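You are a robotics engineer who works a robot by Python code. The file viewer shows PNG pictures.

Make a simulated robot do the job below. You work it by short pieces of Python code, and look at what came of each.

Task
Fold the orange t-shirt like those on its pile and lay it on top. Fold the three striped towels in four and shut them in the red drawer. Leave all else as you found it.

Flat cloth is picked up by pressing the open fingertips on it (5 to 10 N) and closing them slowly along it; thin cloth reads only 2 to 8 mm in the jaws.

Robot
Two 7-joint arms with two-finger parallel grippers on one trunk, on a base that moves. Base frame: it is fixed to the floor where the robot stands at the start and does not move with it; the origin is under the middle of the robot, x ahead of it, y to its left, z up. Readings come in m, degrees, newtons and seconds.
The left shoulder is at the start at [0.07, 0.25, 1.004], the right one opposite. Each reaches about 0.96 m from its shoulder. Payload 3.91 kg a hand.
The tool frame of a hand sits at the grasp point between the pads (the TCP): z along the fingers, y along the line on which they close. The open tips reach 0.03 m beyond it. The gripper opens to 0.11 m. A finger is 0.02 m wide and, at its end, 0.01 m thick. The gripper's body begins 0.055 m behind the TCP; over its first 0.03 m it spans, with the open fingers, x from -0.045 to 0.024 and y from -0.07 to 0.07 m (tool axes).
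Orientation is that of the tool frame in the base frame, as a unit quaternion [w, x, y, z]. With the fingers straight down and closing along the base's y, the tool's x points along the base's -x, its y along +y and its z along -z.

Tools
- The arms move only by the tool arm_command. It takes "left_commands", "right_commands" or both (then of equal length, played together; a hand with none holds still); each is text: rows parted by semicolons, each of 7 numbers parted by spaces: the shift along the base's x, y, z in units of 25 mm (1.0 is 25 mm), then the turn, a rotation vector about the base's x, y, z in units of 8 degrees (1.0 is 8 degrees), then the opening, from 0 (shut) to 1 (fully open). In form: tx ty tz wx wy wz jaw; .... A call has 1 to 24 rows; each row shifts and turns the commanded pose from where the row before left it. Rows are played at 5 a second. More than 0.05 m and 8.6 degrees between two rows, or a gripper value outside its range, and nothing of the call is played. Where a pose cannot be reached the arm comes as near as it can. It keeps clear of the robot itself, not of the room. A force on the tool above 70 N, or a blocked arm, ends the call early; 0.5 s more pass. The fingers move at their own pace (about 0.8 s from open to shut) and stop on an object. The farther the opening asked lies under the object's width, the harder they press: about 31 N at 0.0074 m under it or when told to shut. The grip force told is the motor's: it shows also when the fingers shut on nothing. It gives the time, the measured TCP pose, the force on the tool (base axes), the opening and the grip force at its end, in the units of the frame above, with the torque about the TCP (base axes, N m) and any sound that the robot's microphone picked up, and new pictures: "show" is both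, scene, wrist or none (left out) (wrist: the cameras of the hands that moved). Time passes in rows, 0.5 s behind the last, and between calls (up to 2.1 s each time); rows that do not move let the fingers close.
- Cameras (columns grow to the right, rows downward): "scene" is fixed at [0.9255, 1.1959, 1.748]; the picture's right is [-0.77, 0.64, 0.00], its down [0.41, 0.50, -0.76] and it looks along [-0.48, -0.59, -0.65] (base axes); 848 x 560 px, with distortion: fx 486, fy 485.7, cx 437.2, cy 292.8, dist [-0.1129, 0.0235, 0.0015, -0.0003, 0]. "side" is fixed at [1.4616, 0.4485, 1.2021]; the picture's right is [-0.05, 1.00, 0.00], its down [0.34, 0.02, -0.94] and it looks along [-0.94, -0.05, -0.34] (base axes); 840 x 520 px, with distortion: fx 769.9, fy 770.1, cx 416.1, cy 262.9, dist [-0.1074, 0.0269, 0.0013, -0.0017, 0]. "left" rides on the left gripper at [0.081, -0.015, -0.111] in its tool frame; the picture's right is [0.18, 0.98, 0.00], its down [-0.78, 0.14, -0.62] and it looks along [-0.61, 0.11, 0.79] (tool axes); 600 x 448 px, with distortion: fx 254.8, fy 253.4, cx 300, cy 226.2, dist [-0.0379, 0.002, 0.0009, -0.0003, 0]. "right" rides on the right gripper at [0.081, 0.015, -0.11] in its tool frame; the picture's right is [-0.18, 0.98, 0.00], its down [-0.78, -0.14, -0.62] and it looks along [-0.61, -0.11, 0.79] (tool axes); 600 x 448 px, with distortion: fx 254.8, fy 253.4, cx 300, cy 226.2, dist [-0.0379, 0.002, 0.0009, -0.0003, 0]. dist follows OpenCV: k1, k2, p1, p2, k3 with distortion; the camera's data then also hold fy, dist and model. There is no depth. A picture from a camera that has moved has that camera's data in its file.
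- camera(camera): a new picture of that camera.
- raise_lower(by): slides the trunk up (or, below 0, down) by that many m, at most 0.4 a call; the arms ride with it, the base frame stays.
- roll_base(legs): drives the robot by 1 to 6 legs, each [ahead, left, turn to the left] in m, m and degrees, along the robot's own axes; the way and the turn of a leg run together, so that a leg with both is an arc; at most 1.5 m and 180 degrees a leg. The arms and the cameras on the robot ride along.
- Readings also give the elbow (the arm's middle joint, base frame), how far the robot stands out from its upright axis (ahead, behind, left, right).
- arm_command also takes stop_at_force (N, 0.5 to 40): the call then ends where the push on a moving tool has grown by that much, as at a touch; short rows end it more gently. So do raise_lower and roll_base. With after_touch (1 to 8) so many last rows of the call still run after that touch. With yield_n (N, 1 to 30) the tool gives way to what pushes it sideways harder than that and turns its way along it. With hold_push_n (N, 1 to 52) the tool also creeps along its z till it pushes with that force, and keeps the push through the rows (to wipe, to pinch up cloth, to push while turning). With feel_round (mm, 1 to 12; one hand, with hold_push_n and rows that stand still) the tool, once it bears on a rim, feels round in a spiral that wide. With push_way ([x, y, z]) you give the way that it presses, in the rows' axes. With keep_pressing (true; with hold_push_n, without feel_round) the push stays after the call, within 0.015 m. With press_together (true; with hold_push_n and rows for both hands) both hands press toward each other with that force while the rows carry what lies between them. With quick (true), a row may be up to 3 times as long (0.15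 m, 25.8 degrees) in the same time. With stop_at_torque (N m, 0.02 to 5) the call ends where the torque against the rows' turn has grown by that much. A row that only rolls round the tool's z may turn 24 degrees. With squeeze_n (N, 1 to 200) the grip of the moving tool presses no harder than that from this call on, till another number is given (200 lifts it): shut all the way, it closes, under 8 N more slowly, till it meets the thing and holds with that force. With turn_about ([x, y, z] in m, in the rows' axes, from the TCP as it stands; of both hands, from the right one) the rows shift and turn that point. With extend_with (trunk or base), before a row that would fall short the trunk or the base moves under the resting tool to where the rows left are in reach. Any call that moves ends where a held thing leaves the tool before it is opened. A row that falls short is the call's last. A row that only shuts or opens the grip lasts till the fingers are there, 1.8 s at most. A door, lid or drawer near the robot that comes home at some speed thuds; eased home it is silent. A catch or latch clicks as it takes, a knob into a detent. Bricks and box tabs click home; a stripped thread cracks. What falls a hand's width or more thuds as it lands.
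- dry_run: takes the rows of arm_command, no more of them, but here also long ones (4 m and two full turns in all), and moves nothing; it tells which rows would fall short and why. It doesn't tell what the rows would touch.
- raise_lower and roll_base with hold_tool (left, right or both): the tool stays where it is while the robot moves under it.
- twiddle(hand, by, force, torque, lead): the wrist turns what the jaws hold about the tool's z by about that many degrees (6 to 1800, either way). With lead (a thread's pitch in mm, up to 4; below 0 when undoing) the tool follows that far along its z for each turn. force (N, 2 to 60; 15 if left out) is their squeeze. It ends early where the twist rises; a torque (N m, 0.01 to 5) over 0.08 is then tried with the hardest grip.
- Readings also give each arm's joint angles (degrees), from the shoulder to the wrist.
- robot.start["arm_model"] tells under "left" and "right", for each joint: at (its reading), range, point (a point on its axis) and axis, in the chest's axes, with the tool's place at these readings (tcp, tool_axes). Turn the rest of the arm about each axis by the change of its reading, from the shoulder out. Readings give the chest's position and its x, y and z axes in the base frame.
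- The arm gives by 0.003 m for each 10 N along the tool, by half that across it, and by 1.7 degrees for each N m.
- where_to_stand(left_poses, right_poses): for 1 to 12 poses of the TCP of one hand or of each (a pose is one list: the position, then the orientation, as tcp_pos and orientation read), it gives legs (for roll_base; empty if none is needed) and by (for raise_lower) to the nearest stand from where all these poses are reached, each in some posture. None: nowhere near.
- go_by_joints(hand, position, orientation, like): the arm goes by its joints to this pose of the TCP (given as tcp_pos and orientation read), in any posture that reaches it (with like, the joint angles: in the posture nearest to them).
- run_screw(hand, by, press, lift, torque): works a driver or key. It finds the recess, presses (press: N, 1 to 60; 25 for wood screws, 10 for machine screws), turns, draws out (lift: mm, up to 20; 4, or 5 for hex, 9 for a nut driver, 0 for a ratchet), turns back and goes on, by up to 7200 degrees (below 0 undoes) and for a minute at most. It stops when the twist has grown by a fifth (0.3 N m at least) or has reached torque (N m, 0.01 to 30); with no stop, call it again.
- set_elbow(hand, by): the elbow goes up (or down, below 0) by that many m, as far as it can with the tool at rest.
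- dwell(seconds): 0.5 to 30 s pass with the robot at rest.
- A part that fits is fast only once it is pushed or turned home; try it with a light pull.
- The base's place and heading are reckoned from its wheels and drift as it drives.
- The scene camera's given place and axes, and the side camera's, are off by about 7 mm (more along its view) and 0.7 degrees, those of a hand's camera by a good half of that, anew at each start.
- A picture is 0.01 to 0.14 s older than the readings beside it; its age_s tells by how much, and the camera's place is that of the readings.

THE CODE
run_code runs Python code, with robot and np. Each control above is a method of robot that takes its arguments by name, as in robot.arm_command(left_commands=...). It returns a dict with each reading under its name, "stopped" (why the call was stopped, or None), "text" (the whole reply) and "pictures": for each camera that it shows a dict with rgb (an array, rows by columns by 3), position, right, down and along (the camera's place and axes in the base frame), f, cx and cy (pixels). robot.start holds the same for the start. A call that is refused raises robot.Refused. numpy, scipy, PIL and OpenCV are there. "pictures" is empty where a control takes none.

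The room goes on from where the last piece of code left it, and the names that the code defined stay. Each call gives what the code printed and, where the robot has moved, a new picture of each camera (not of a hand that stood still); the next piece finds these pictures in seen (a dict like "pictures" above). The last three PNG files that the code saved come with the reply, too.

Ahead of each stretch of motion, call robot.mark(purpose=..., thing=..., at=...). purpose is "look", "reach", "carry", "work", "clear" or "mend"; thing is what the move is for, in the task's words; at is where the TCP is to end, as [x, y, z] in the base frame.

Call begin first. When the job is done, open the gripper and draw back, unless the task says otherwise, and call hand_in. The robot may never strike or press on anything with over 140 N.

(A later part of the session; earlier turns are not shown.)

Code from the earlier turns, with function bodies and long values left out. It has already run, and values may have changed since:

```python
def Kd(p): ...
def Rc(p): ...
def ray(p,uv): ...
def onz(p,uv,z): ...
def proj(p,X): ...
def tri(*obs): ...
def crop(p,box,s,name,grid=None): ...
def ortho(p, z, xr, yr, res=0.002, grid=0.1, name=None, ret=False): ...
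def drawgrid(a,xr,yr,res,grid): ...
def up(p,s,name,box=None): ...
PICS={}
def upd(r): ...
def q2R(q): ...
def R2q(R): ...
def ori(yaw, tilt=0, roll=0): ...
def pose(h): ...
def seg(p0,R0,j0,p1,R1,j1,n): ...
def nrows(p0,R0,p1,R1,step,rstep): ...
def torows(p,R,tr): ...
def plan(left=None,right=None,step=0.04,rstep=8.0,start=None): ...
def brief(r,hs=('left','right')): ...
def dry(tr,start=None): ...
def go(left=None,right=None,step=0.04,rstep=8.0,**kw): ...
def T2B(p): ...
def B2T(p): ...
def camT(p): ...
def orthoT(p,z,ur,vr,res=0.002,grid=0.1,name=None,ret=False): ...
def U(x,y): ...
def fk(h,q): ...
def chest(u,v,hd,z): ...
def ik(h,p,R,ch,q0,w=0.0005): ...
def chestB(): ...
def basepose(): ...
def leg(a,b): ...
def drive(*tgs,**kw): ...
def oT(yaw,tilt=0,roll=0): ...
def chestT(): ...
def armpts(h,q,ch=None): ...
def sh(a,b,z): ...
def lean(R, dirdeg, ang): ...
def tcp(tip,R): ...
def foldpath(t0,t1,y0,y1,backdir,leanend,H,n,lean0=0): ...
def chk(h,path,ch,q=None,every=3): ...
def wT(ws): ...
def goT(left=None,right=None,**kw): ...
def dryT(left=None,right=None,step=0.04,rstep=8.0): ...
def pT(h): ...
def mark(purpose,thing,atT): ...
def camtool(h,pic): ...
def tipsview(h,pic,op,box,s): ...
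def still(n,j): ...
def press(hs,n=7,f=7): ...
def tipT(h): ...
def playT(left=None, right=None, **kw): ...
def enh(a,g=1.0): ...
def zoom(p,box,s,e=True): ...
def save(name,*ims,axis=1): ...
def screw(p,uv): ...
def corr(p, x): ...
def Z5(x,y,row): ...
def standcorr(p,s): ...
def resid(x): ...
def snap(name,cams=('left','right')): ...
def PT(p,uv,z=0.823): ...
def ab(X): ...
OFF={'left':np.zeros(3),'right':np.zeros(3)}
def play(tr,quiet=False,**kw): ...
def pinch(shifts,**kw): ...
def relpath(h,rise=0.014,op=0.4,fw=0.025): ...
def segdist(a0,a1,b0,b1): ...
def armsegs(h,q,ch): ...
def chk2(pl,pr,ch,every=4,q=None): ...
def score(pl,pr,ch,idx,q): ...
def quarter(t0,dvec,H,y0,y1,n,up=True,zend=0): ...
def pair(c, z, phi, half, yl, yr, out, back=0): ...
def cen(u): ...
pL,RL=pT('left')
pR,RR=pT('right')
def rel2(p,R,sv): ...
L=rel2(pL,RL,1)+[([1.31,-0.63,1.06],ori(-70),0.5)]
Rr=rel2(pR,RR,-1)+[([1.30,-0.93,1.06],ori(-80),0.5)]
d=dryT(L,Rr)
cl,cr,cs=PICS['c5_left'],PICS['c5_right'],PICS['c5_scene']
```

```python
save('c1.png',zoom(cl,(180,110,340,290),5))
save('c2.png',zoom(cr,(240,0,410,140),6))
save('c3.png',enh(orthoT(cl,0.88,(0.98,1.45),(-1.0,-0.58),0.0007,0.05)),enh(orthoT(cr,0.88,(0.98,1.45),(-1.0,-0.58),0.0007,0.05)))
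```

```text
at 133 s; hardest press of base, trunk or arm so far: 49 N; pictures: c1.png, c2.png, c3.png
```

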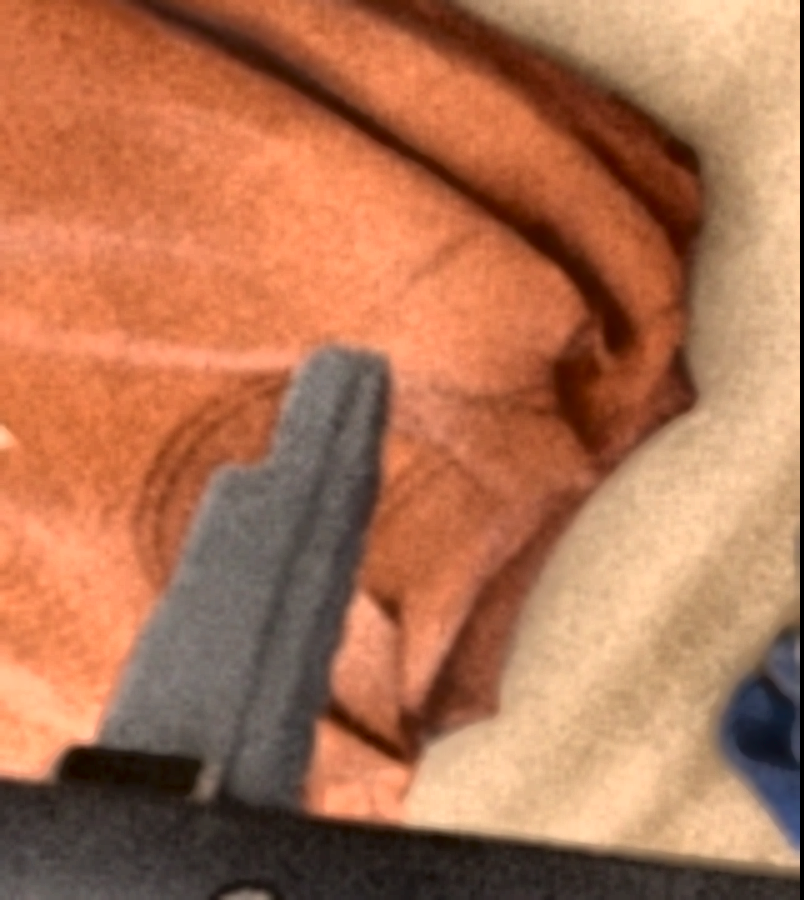

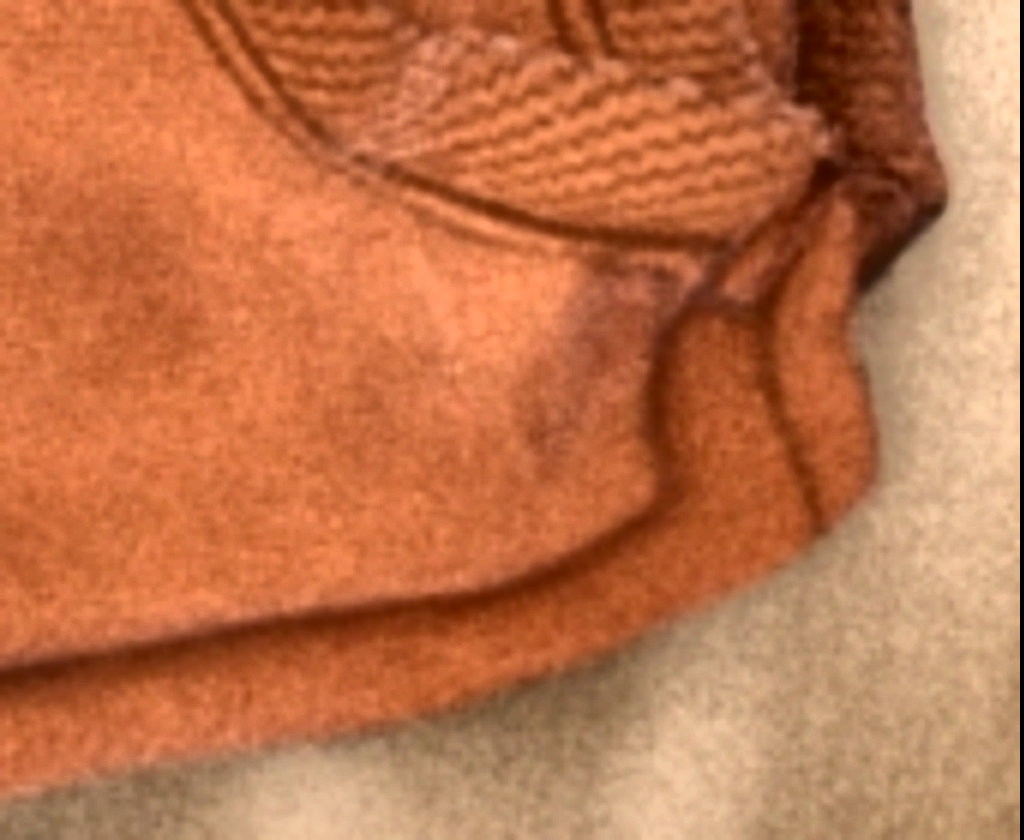

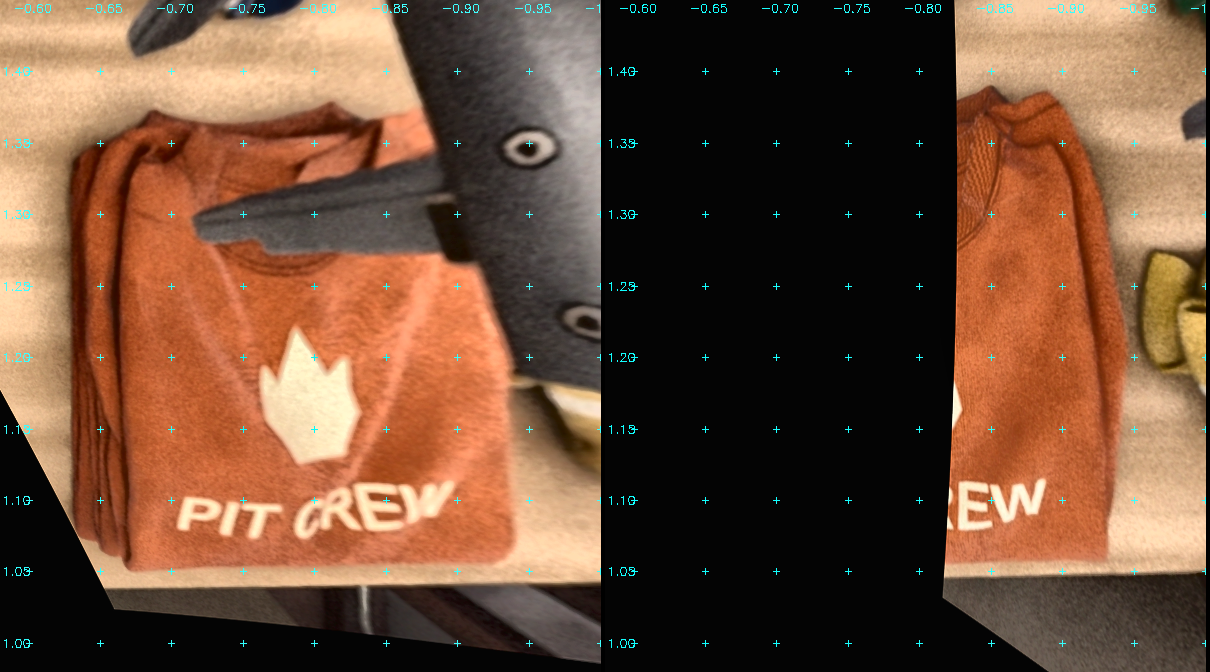

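```python
mark('work','orange t-shirt',[1.085,-0.88,0.885])
L=[([1.15,-0.695,1.0],ori(-25),0.65),([1.085,-0.712,0.935],ori(0),0.65)]
Rr=[([1.15,-0.90,1.0],ori(-25),0.65),([1.085,-0.882,0.935],ori(0),0.65)]
chk2([(w[0],w[1]) for w in L],[(w[0],w[1]) for w in Rr],chestT(),1)
d=dryT(L,Rr)
if 'every row' in d['text']:
    r=goT(L,Rr,step=0.03)
    snap('c6',('left','right','scene'))
```

```text
0 L 0.0 0 [ 78.  -7. -91.  89.  78. -90.  95.] [ 1.32 -0.36  1.19] R 0.0 0 [  88.   69. -101.  111.   84.  -78.   46.] [ 0.8  -1.01  1.27] gap 0.049 ('body', 'body')
1 L 0.0 0 [ 69. -14. -95.  86.  70. -88. 124.] [ 1.27 -0.39  1.14] R 0.0 0 [  82.   74. -107.  119.   76.  -70.   24.] [ 0.76 -1.01  1.25] gap -0.006 ('body', 'body')
every row is in reach
t 135.3 chest z 1.2799 []
  left T=[ 1.0851 -0.7124  0.9341] err=[ 0.0002 -0.0004 -0.0009] 0.3deg F=[0.2, -0.2, 0.4] open=0.0712 elbowT=[ 1.28 -0.39  1.15] q=[ 71. -14. -97.  86.  71. -86. 125.]
  right T=[ 1.085  -0.8815  0.9349] err=[-0.0001  0.0005 -0.0001] 0.2deg F=[0.2, 0.6, -0.1] open=0.0722 elbowT=[ 0.76 -1.    1.25] q=[  80.   75. -104.  119.   75.  -71.   24.]
at 135 s; hardest press of base, trunk or arm so far: 49 N; pictures: scene, right, left, side
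```

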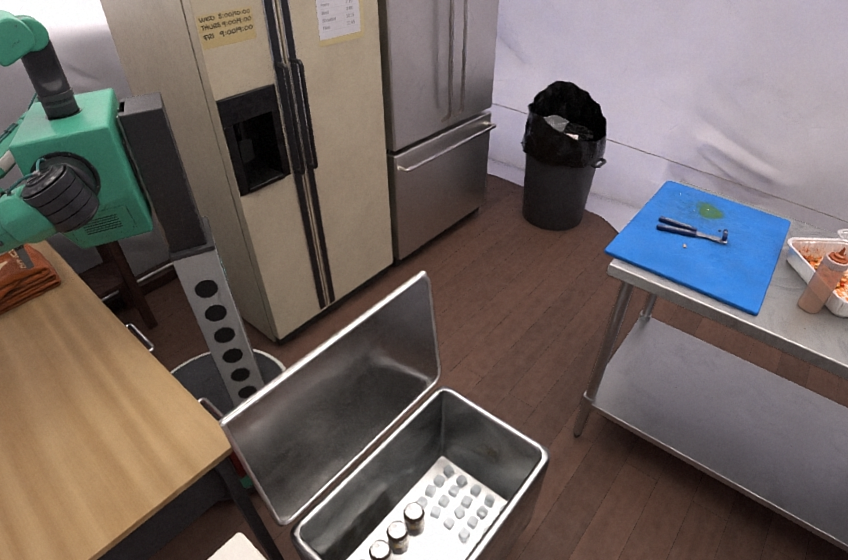

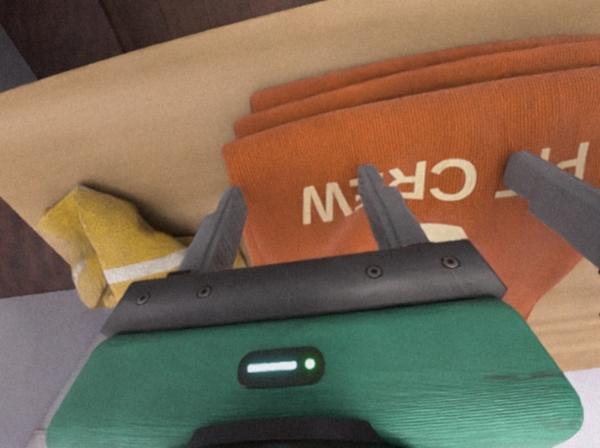

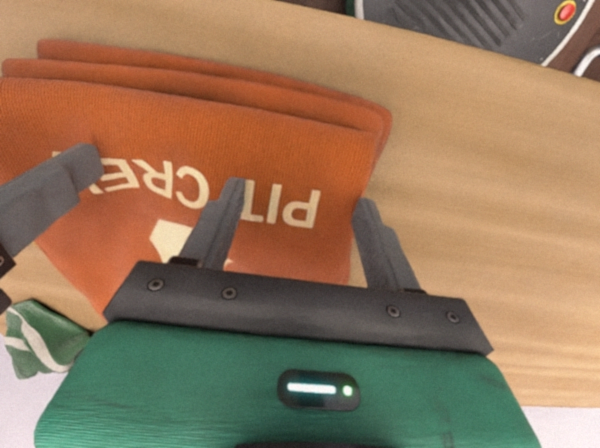

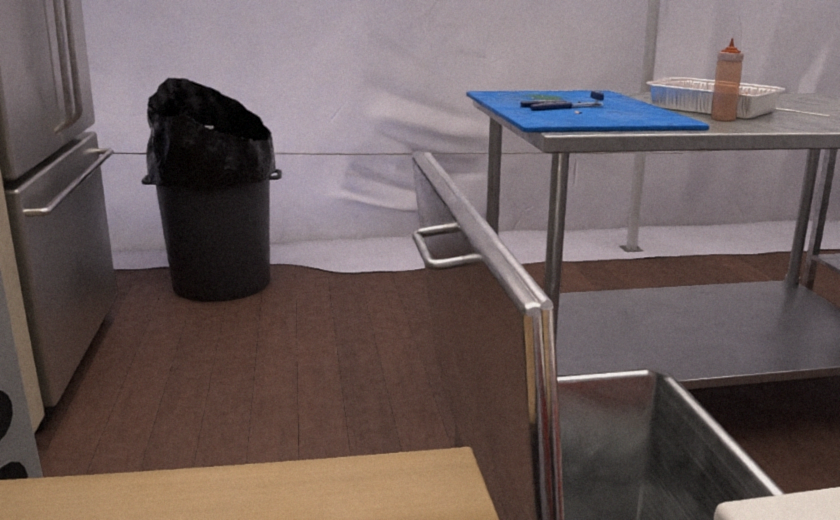

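```python
cl,cr=PICS['c6_left'],PICS['c6_right']
for nm,a,b in[('bottom shirt corner',(39,44),(251,98)),('second',(3,63),(234,125)),('mine',(0,80),(224,149)),('C inner tip',(179,175),(434,168)),('C tip 2',(174,194),(436,192)),('flame corner',(159,219),(421,224)),('R foot',(167,161),(424,160))]:
    X,e=tri((cl,a),(cr,b)); print(nm,B2T(X),e)
mark('work','orange t-shirt',[1.075,-0.88,0.88])
goT([([1.075,-0.712,0.915],)],[([1.075,-0.882,0.915],)],step=0.02)
r=press(('left','right'),16,10)
print(tipT('left'),tipT('right'))
snap('c7',('left','right','scene'))
```

```text
bottom shirt corner [ 1.0373 -0.9118  0.8299] [0.0028, 0.0028]
second [ 1.0495 -0.9255  0.8494] [0.0032, 0.0032]
mine [ 1.0655 -0.9412  0.843 ] [0.0055, 0.0055]
C inner tip [ 1.0898 -0.7941  0.8914] [0.0016, 0.0016]
C tip 2 [ 1.1009 -0.7952  0.9005] [0.003, 0.003]
flame corner [ 1.1198 -0.8053  0.9069] [0.0038, 0.0038]
R foot [ 1.0822 -0.8011  0.8908] [0.0025, 0.0025]
t 136.7 chest z 1.2799 []
  left T=[ 1.0758 -0.7123  0.9152] err=[ 0.0008 -0.0002  0.0002] 0.3deg F=[0.4, -0.3, 0.3] open=0.0711 elbowT=[ 1.27 -0.4   1.14] q=[ 69. -15. -99.  85.  70. -85. 125.]
  right T=[ 1.0754 -0.8825  0.9149] err=[ 0.0005 -0.0004 -0.0001] 0.2deg F=[0.5, 0.0, 0.2] open=0.0712 elbowT=[ 0.75 -1.    1.25] q=[  78.   75. -105.  119.   73.  -68.   24.]
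t=140.0 stopped=None
  left: p=[1.1917, -0.4923, 0.8962] F=[-0.1, 0.1, 10.4] open=0.0711 grip=0.1 elbow=[1.3179, -0.143, 1.132] q=[67.5, -15.0, -99.7, 83.5, 68.5, -83.6, 124.5]
  right: p=[1.2259, -0.6586, 0.8989] F=[-0.8, 0.4, 9.8] open=0.0712 grip=0.1 elbow=[0.9387, -0.8381, 1.244] q=[75.9, 74.3, -105.4, 117.4, 72.0, -66.4, 24.6]
[ 1.0745 -0.7129  0.8662] [ 1.0762 -0.8822  0.8689]
at 140 s; hardest press of base, trunk or arm so far: 49 N; pictures: scene, right, left, side
```

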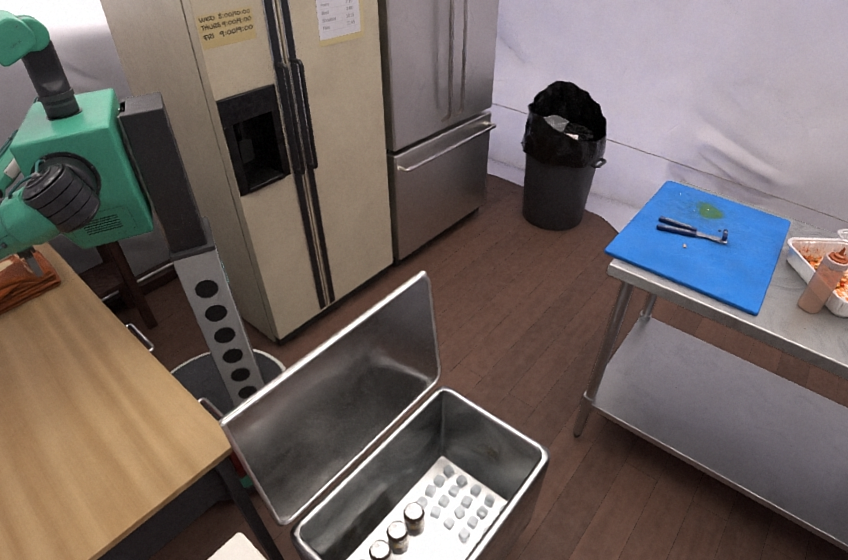

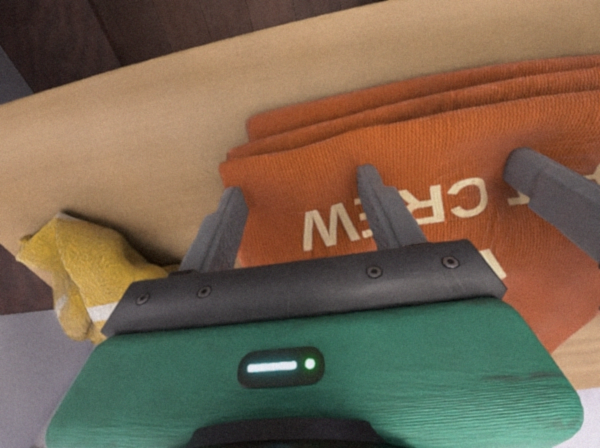

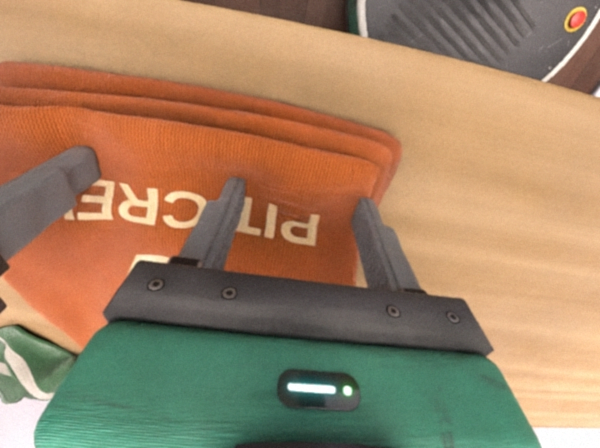

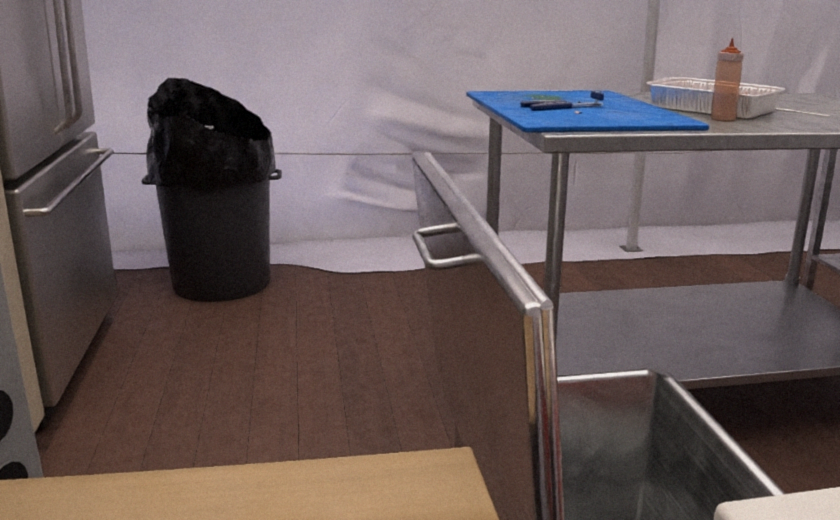

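```python
OFF['left'][2]=-.004; OFF['right'][2]=-.004
mark('work','orange t-shirt',[1.13,-0.88,0.97])
goT([([1.075,-0.712,0.925],),([1.12,-0.70,0.975],)],[([1.075,-0.882,0.925],),([1.12,-0.885,0.975],)],step=0.025)
snap('c8',('left','right','scene'))
save('c1.png',zoom(PICS['c8_left'],(0,0,400,290),2.8))
save('c2.png',zoom(PICS['c8_right'],(200,0,600,290),2.8))
```

```text
t 142.0 chest z 1.2797 []
  left T=[ 1.1214 -0.6997  0.9758] err=[0.0013 0.0006 0.0008] 0.5deg F=[0.0, -0.2, 0.0] open=0.0712 elbowT=[ 1.3  -0.37  1.17] q=[ 74. -10. -93.  89.  74. -90. 123.]
  right T=[ 1.1191 -0.8846  0.9756] err=[-0.0009  0.0002  0.0006] 0.3deg F=[0.0, 0.3, -0.1] open=0.0712 elbowT=[ 0.78 -1.    1.26] q=[ 82.  72. -99. 117.  80. -77.  23.]
at 142 s; hardest press of base, trunk or arm so far: 49 N; pictures: scene, right, left, side, c1.png, c2.png
```

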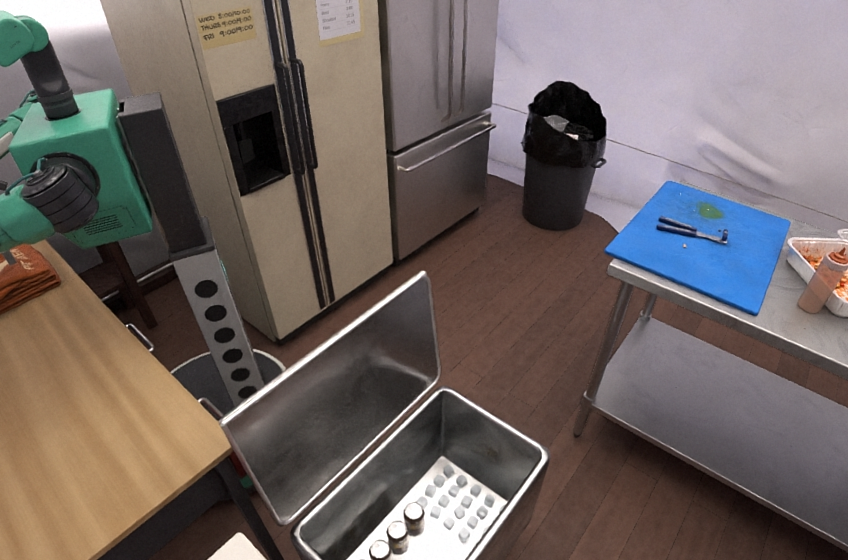

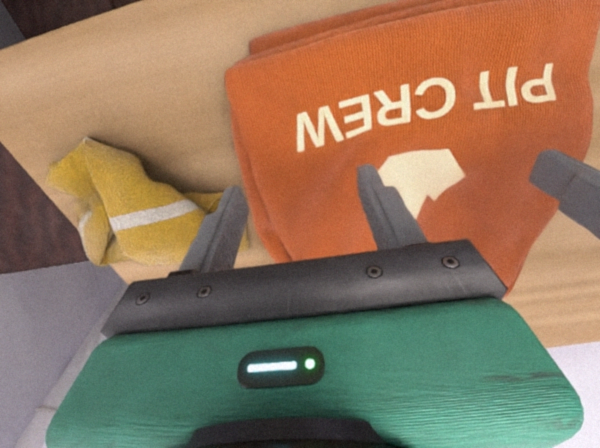

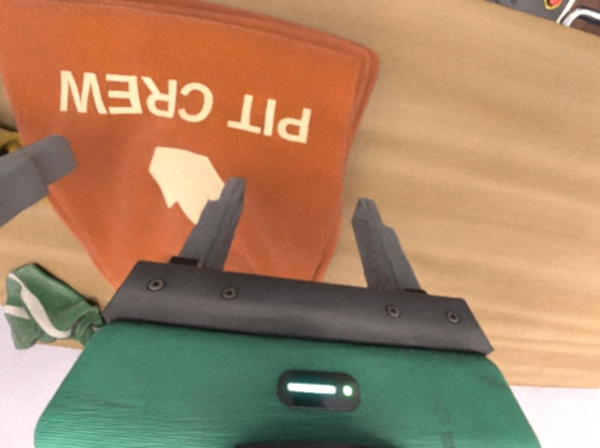

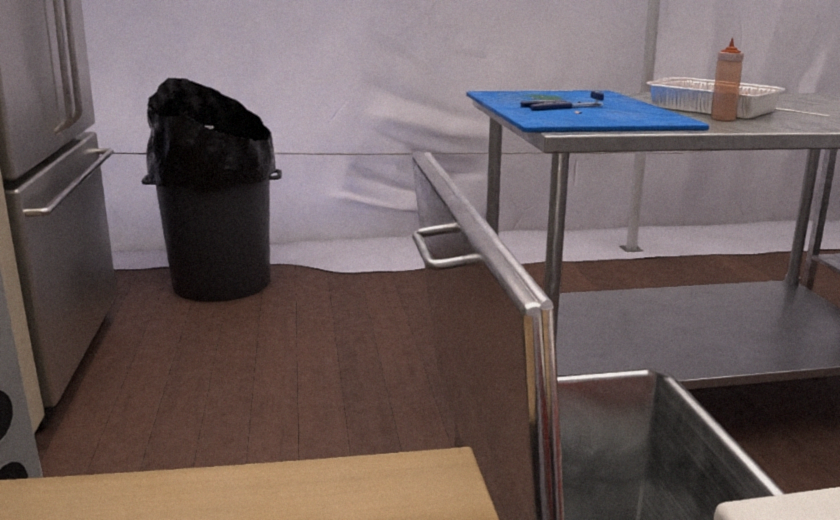

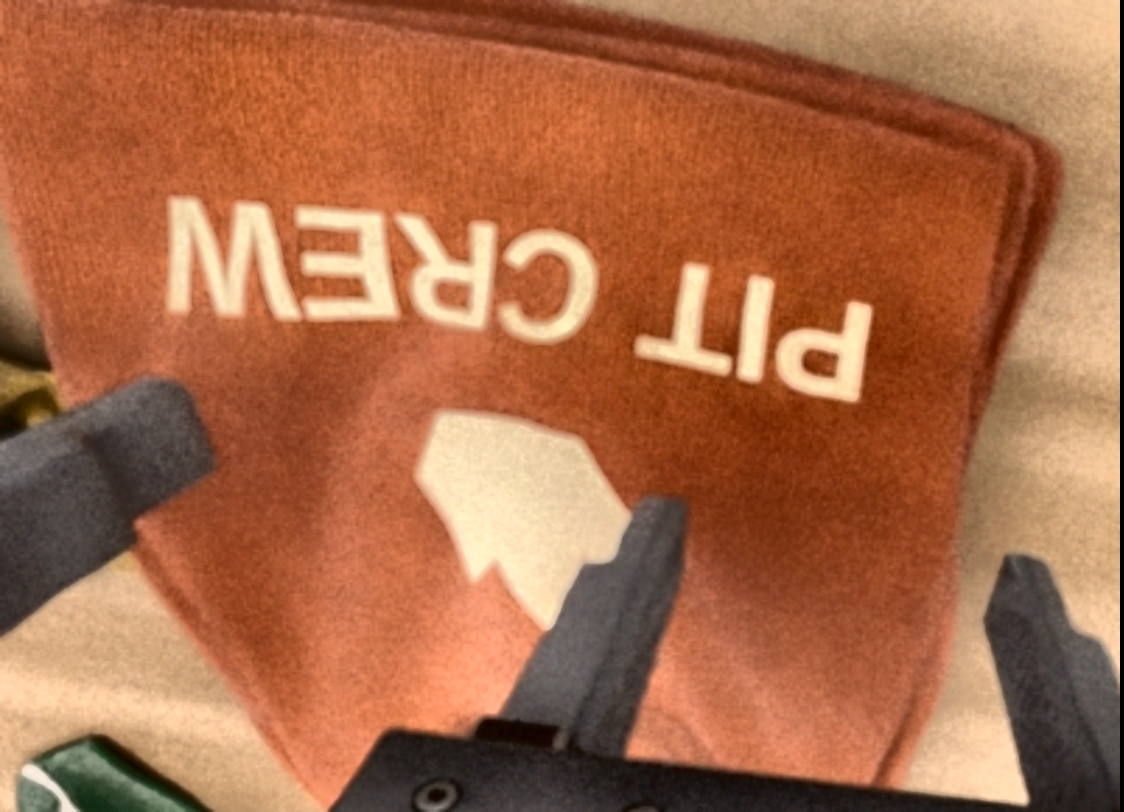

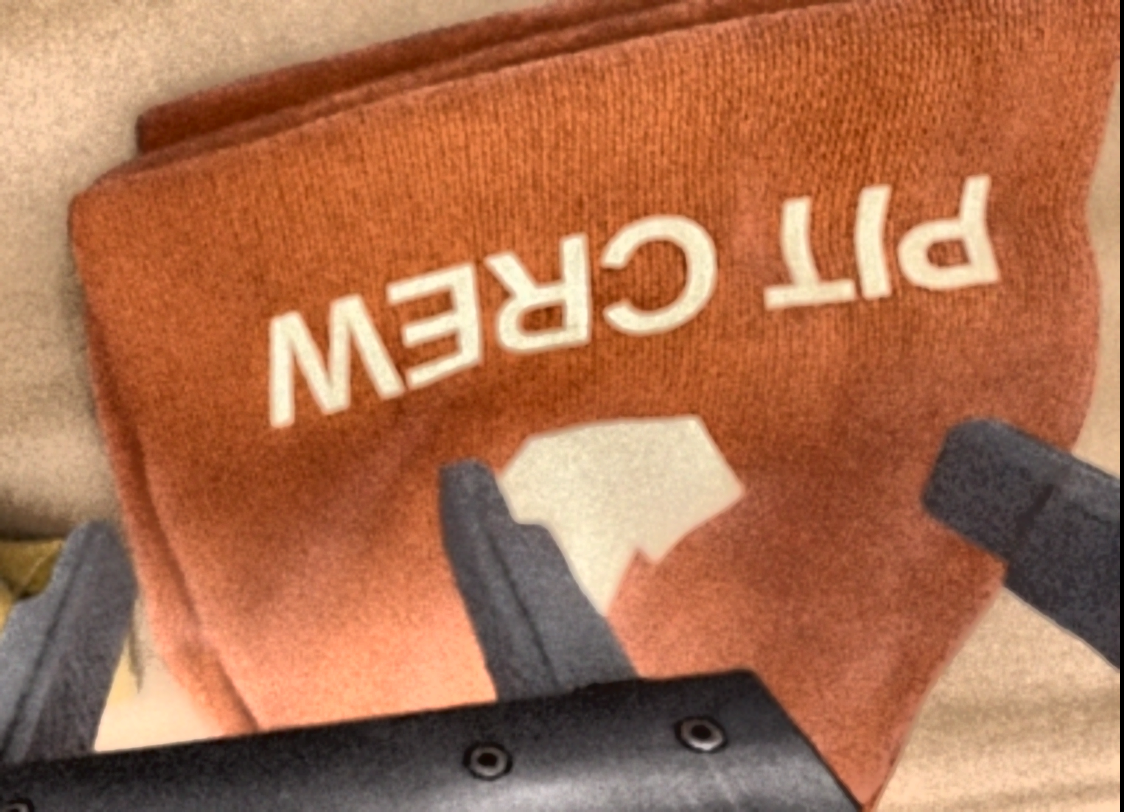

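```python
cl,cr=PICS['c8_left'],PICS['c8_right']
zl=lambda x,y:(x/2.8-.5,y/2.8-.5); zr=lambda x,y:(200+x/2.8-.5,y/2.8-.5)
for nm,a,b in[('P foot',(872,304),(990,176)),('P top',(861,402),(999,281)),('T left',(636,355),(768,309)),('R foot',(496,222),(587,235)),('E top',(396,320),(482,364)),('W top',(167,312),(272,428)),('flame b1',(437,410),(527,437)),('flame b2',(582,437),(698,416)),('flame side',(415,472),(496,479))]:
    X,e=tri((cl,zl(*a)),(cr,zr(*b))); print(nm,B2T(X),e)
```

```text
P foot [ 1.0808 -0.7009  0.8851] [0.0024, 0.0024]
P top [ 1.1031 -0.6995  0.8966] [0.0025, 0.0025]
T left [ 1.1007 -0.7584  0.8986] [0.0024, 0.0024]
R foot [ 1.0795 -0.7983  0.881 ] [0.003, 0.003]
E top [ 1.1073 -0.8263  0.8845] [0.0027, 0.0027]
W top [ 1.1139 -0.8865  0.8882] [0.0028, 0.0028]
flame b1 [ 1.1282 -0.8155  0.8912] [0.0025, 0.0025]
flame b2 [ 1.1255 -0.7725  0.9   ] [0.0028, 0.0028]
flame side [ 1.1442 -0.8238  0.8917] [0.0015, 0.0015]
at 142 s; hardest press of base, trunk or arm so far: 49 N; pictures: none, as the robot has not moved
```

```python
mark('work','orange t-shirt',[1.19,-0.89,0.89])
L=[([1.19,-0.705,0.965],ori(-75),0.7),([1.19,-0.705,0.915],ori(-88),0.7)]
Rr=[([1.19,-0.872,0.965],ori(75),0.7),([1.19,-0.872,0.915],ori(88),0.7)]
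chk2([(w[0],w[1]) for w in L],[(w[0],w[1]) for w in Rr],chestT(),1)
d=dryT(L,Rr)
if 'every row' in d['text']:
    r=goT(L,Rr,step=0.03)
    r=press(('left','right'),12,8)
    print(tipT('left'),tipT('right'))
    snap('c9',('left','right'))
```

```text
0 L 0.0 0 [ 78.  -7. -96.  83.  79. -84.  39.] [ 1.32 -0.36  1.2 ] R 0.0 0 [  84.   61. -101.  107.   82.  -75.  -50.] [ 0.86 -1.    1.25] gap 0.053 ('body', 'body')
1 L 0.0 0 [  75.   -8. -100.   80.   77.  -80.   25.] [ 1.31 -0.36  1.18] R 0.0 0 [  80.   59. -103.  104.   79.  -70.  -63.] [ 0.87 -1.    1.23] gap 0.067 ('fore', 'fore')
every row is in reach
t 144.9 chest z 1.2787 []
  left T=[ 1.1888 -0.7045  0.9146] err=[-0.0013  0.0002 -0.0004] 0.4deg F=[0.1, -0.5, 0.1] open=0.0772 elbowT=[ 1.31 -0.36  1.18] q=[  76.   -8. -100.   80.   77.  -80.   25.]
  right T=[ 1.1891 -0.8712  0.9144] err=[-0.001   0.0006 -0.0006] 0.3deg F=[0.4, -0.1, 0.4] open=0.0774 elbowT=[ 0.86 -1.    1.24] q=[  80.   60. -104.  105.   79.  -70.  -63.]
t=147.5 stopped=None
  left: p=[1.302, -0.4622, 0.8991] F=[0.8, -0.5, 6.0] open=0.077 grip=0.1 elbow=[1.3529, -0.101, 1.168] q=[74.2, -7.9, -100.9, 78.9, 76.2, -78.7, 24.5]
  right: p=[1.3354, -0.6262, 0.8992] F=[-0.5, 0.9, 7.4] open=0.0774 grip=0.6 elbow=[1.043, -0.8109, 1.2302] q=[78.8, 58.8, -104.2, 103.7, 77.7, -68.2, -62.9]
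[ 1.1885 -0.7042  0.8691] [ 1.19   -0.8716  0.8692]
at 148 s; hardest press of base, trunk or arm so far: 49 N; pictures: scene, right, left, side
```

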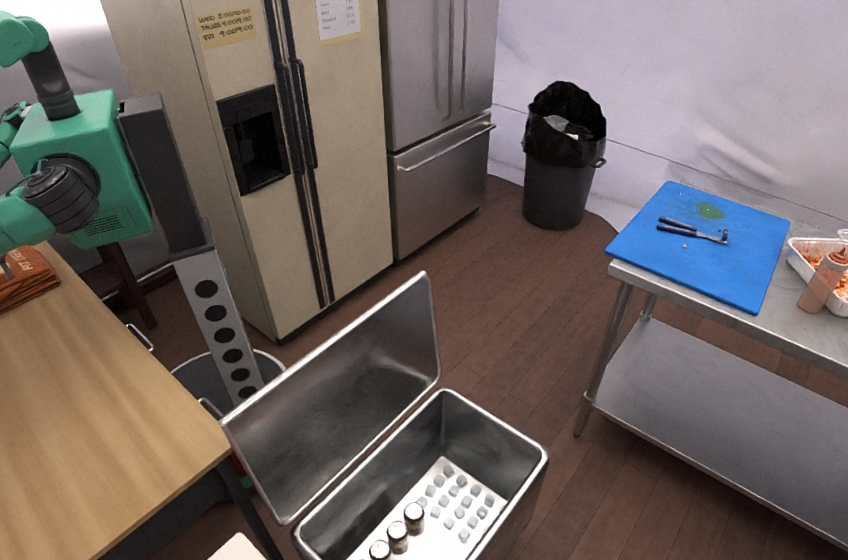

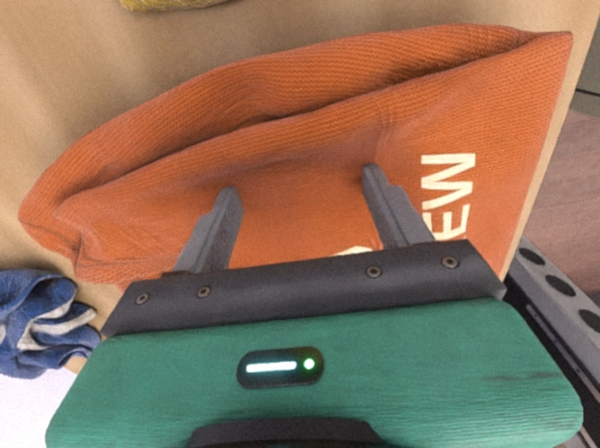

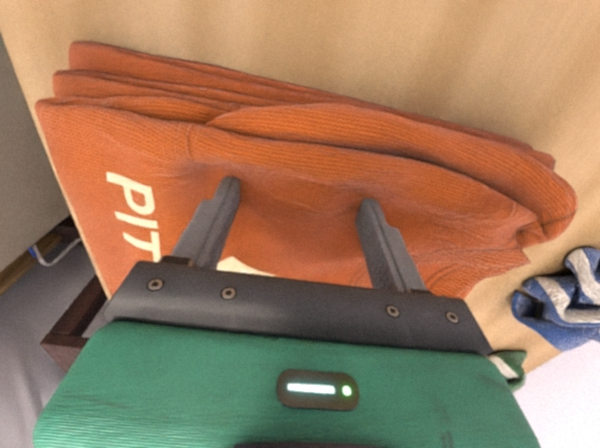

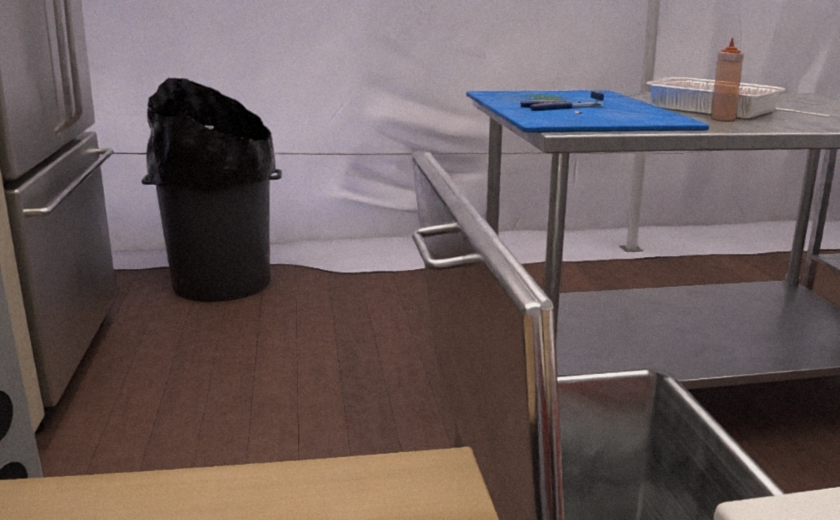

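```python
pL,RL=pT('left'); pR,RR=pT('right')
OFF['left'][2]=-.002; OFF['right'][2]=-.002
r=goT([(pL+[0,0.015,0],)],[(pR+[0,-0.007,0],)],step=0.003,hold_push_n=3)
mark('clear','orange t-shirt',[1.2,-0.95,1.05])
pL,RL=pT('left'); pR,RR=pT('right')
L=[(pL+[0,0.003,0.03],),([1.18,-0.62,1.06],ori(-60),0.6)]; Rr=[(pR+[0,-0.003,0.03],),([1.20,-0.93,1.06],ori(45),0.6)]
goT(L,Rr,step=0.03)
snap('c10',('left','right','scene'))
save('c3.png',enh(orthoT(PICS['c10_left'],0.88,(0.98,1.45),(-1.0,-0.58),0.0007,0.05)),enh(orthoT(PICS['c10_right'],0.88,(0.98,1.45),(-1.0,-0.58),0.0007,0.05)))
```

```text
t 149.0 chest z 1.2784 []
  left T=[ 1.1885 -0.6909  0.9001] err=[ 0.0002 -0.0017  0.001 ] 0.3deg F=[1.4, -3.6, 3.2] open=0.0772 elbowT=[ 1.32 -0.35  1.17] q=[  74.   -6. -101.   82.   75.  -79.   26.]
  right T=[ 1.1893 -0.8775  0.9008] err=[-0.0007  0.001   0.0016] 0.3deg F=[-0.2, 3.1, 3.3] open=0.0772 elbowT=[ 0.86 -1.    1.23] q=[  79.   59. -104.  103.   78.  -68.  -64.]
t 151.9 chest z 1.278 []
  left T=[ 1.1799 -0.619   1.0583] err=[-0.0003  0.0009 -0.0017] 0.7deg F=[0.1, -0.2, -0.2] open=0.0651 elbowT=[ 1.36 -0.29  1.24] q=[ 85.   4. -90. 104.  85. -91.  62.]
  right T=[ 1.2    -0.932   1.0588] err=[ 0.0004 -0.0019 -0.0012] 0.3deg F=[0.1, 0.5, 0.1] open=0.0653 elbowT=[ 0.84 -1.    1.28] q=[ 92.  64. -96. 102.  90. -85. -30.]
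at 152 s; hardest press of base, trunk or arm so far: 49 N; pictures: scene, right, left, side, c3.png
```

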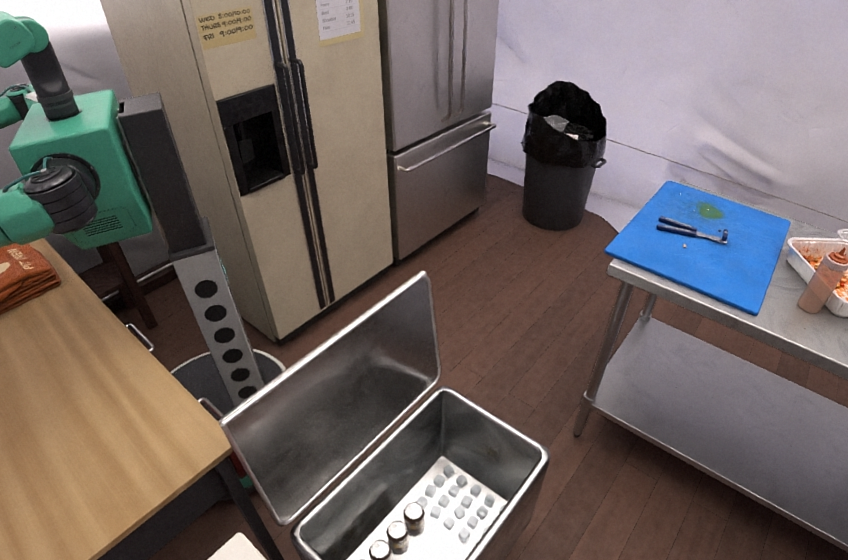

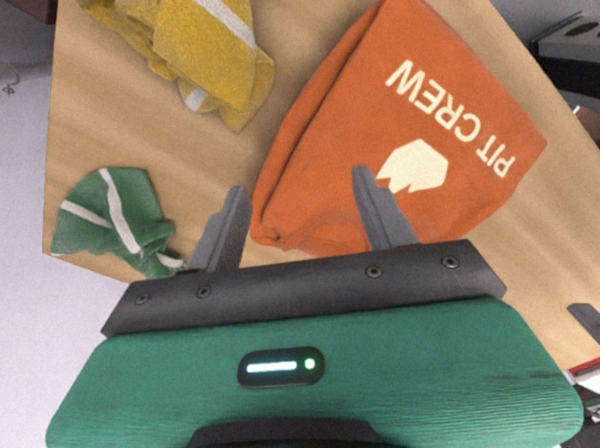

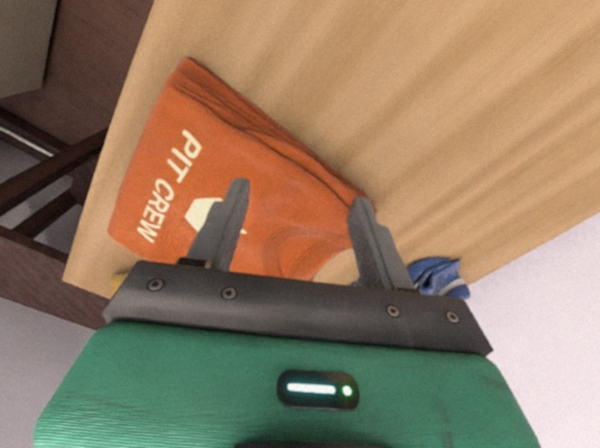

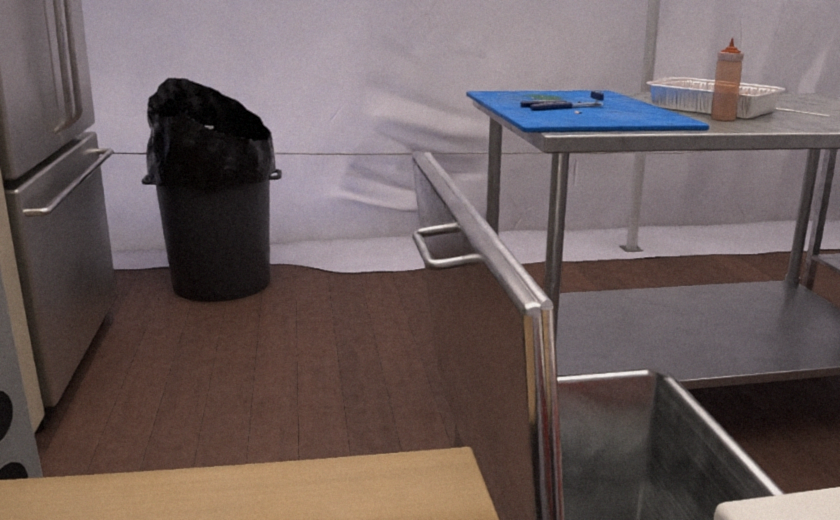

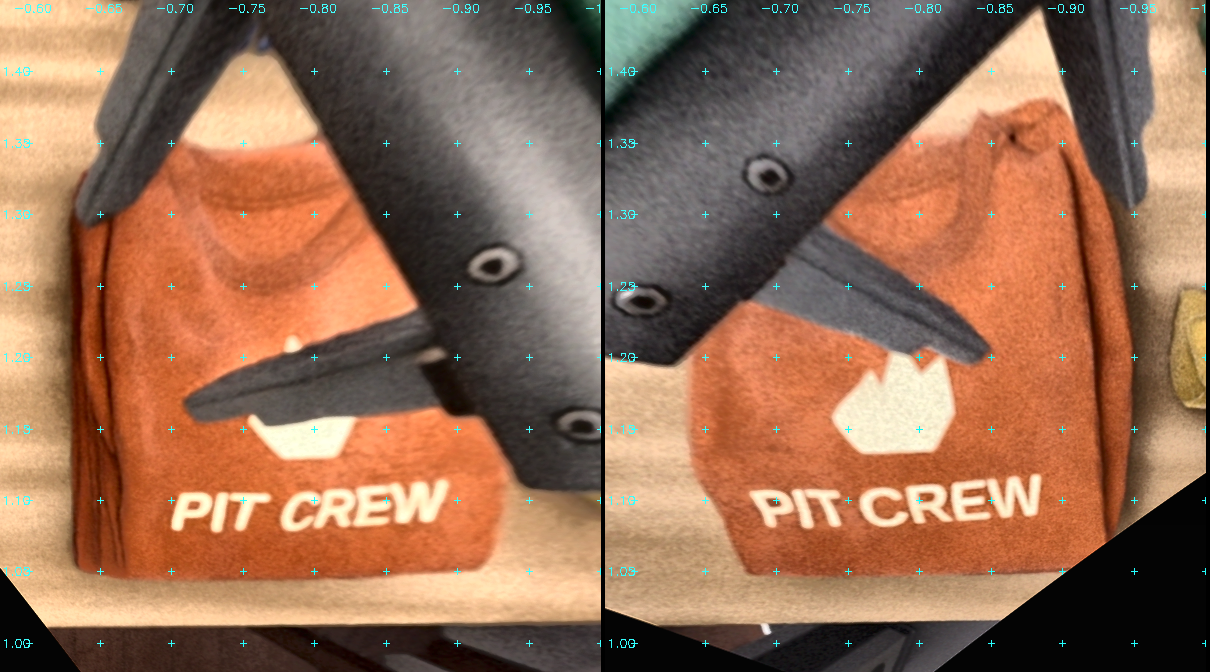

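```python
cl,cr=PICS['c10_left'],PICS['c10_right']
for nm,a,b in[('P foot',(184,130),(516,158)),('P top',(202,148),(502,178)),('W top',(152,243),(386,84)),('flame',(196,199),(419,139))]:
    X,e=tri((cl,a),(cr,b)); print(nm,B2T(X),e)
save('c1.png',zoom(cr,(60,0,290,145),3.2),zoom(PICS['c8_right'],(35,120,240,280),2.8))
save('c2.png',zoom(cr,(40,155,200,290),4),zoom(PICS['c5_right'],(370,95,555,265),3.2))
save('c3.png',zoom(PICS['c5_left'],(315,190,475,295),4),zoom(PICS['c2_left'],(480,95,600,210),4.5))
```

```text
P foot [ 1.0818 -0.6985  0.8858] [0.0003, 0.0003]
P top [ 1.1075 -0.6986  0.8969] [0.0004, 0.0004]
W top [ 1.116  -0.8845  0.8876] [0.0022, 0.0022]
flame [ 1.1339 -0.7958  0.8561] [0.0022, 0.0022]
at 152 s; hardest press of base, trunk or arm so far: 49 N; pictures: c1.png, c2.png, c3.png
```

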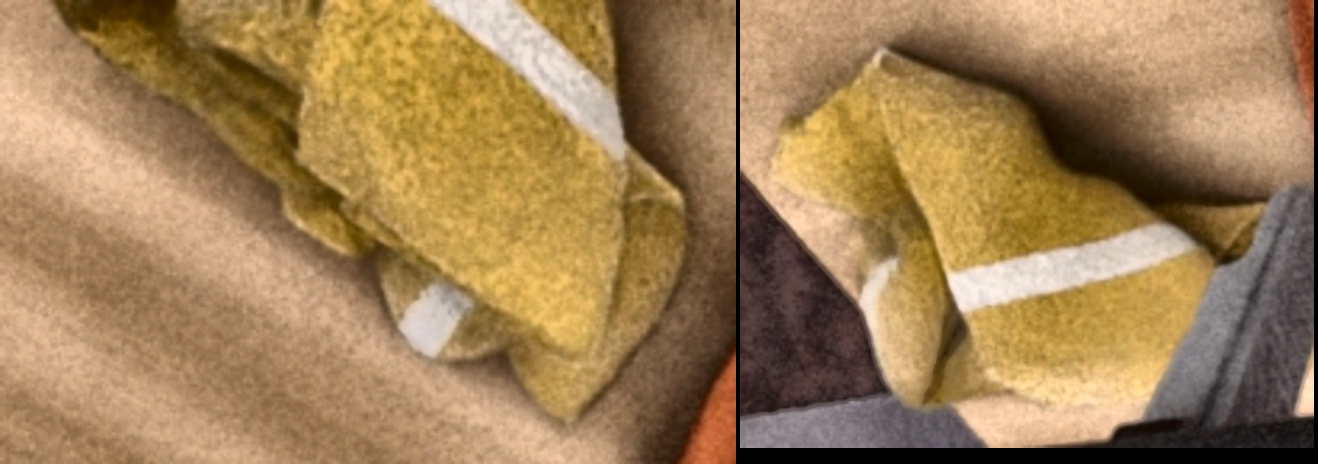

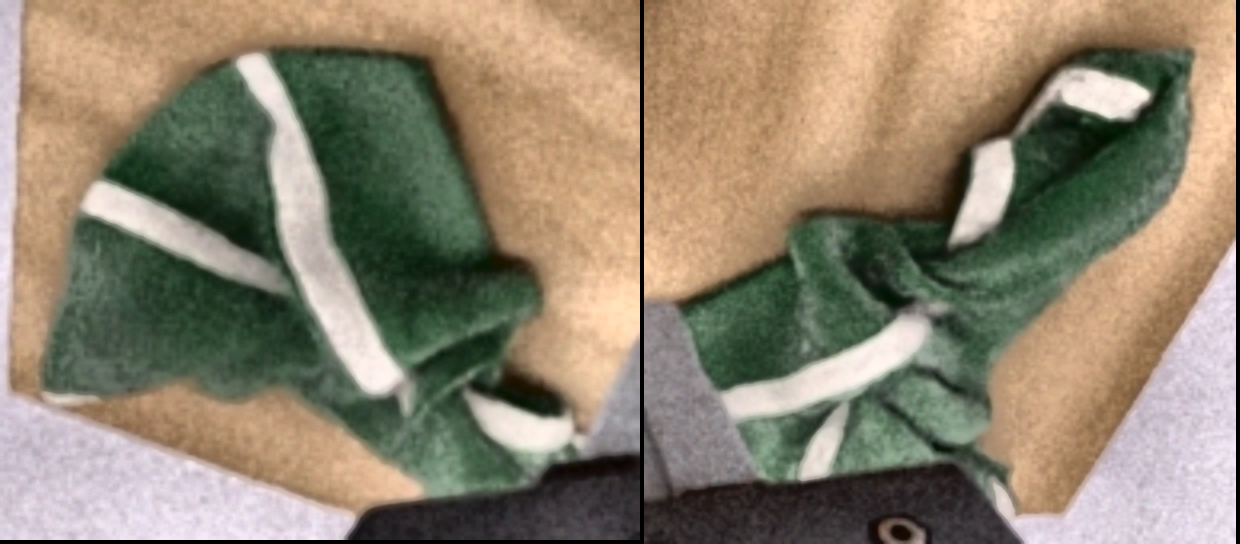

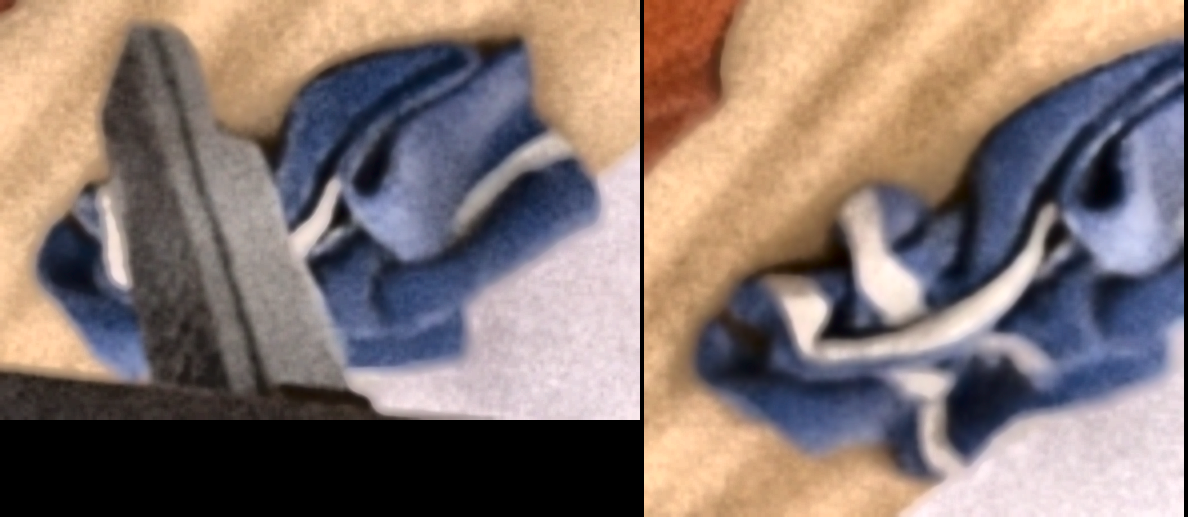

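```python
P=PICS
X,e=tri((P['c10_right'],(147.5,169)),(P['c2_left'],(397.5,237.5)),(P['c2_right'],(485,200)),(P['c1_left'],(76,191))); print('G1',B2T(X),e)
X,e=tri((P['c10_right'],(102,169)),(P['c2_right'],(497,220)),(P['c1_left'],(73,204))); print('stripe end',B2T(X),e)
X,e=tri((P['c5_right'],(541,110)),(P['c2_left'],(499,216))); print('G2?',B2T(X),e)
save('c1.png',enh(orthoT(P['c10_right'],0.83,(1.3,1.72),(-1.25,-0.85),0.0007,0.05)),enh(orthoT(P['c5_right'],0.83,(1.3,1.72),(-1.25,-0.85),0.0007,0.05)))
save('c2.png',enh(orthoT(P['c10_right'],0.84,(1.0,1.35),(-1.25,-0.9),0.0008,0.05)),enh(orthoT(P['c8_right'],0.84,(1.0,1.35),(-1.25,-0.9),0.0008,0.05)),enh(orthoT(P['c5_right'],0.84,(1.0,1.35),(-1.25,-0.9),0.0008,0.05)))
```

```text
G1 [ 1.3867 -1.0698  0.8284] [0.0017, 0.0036, 0.0042, 0.0023]
stripe end [ 1.4272 -1.1255  0.8259] [0.0021, 0.002, 0.0024]
G2? [ 1.6082 -0.9302  0.8228] [0.0074, 0.0074]
at 152 s; hardest press of base, trunk or arm so far: 49 N; pictures: c1.png, c2.png
```

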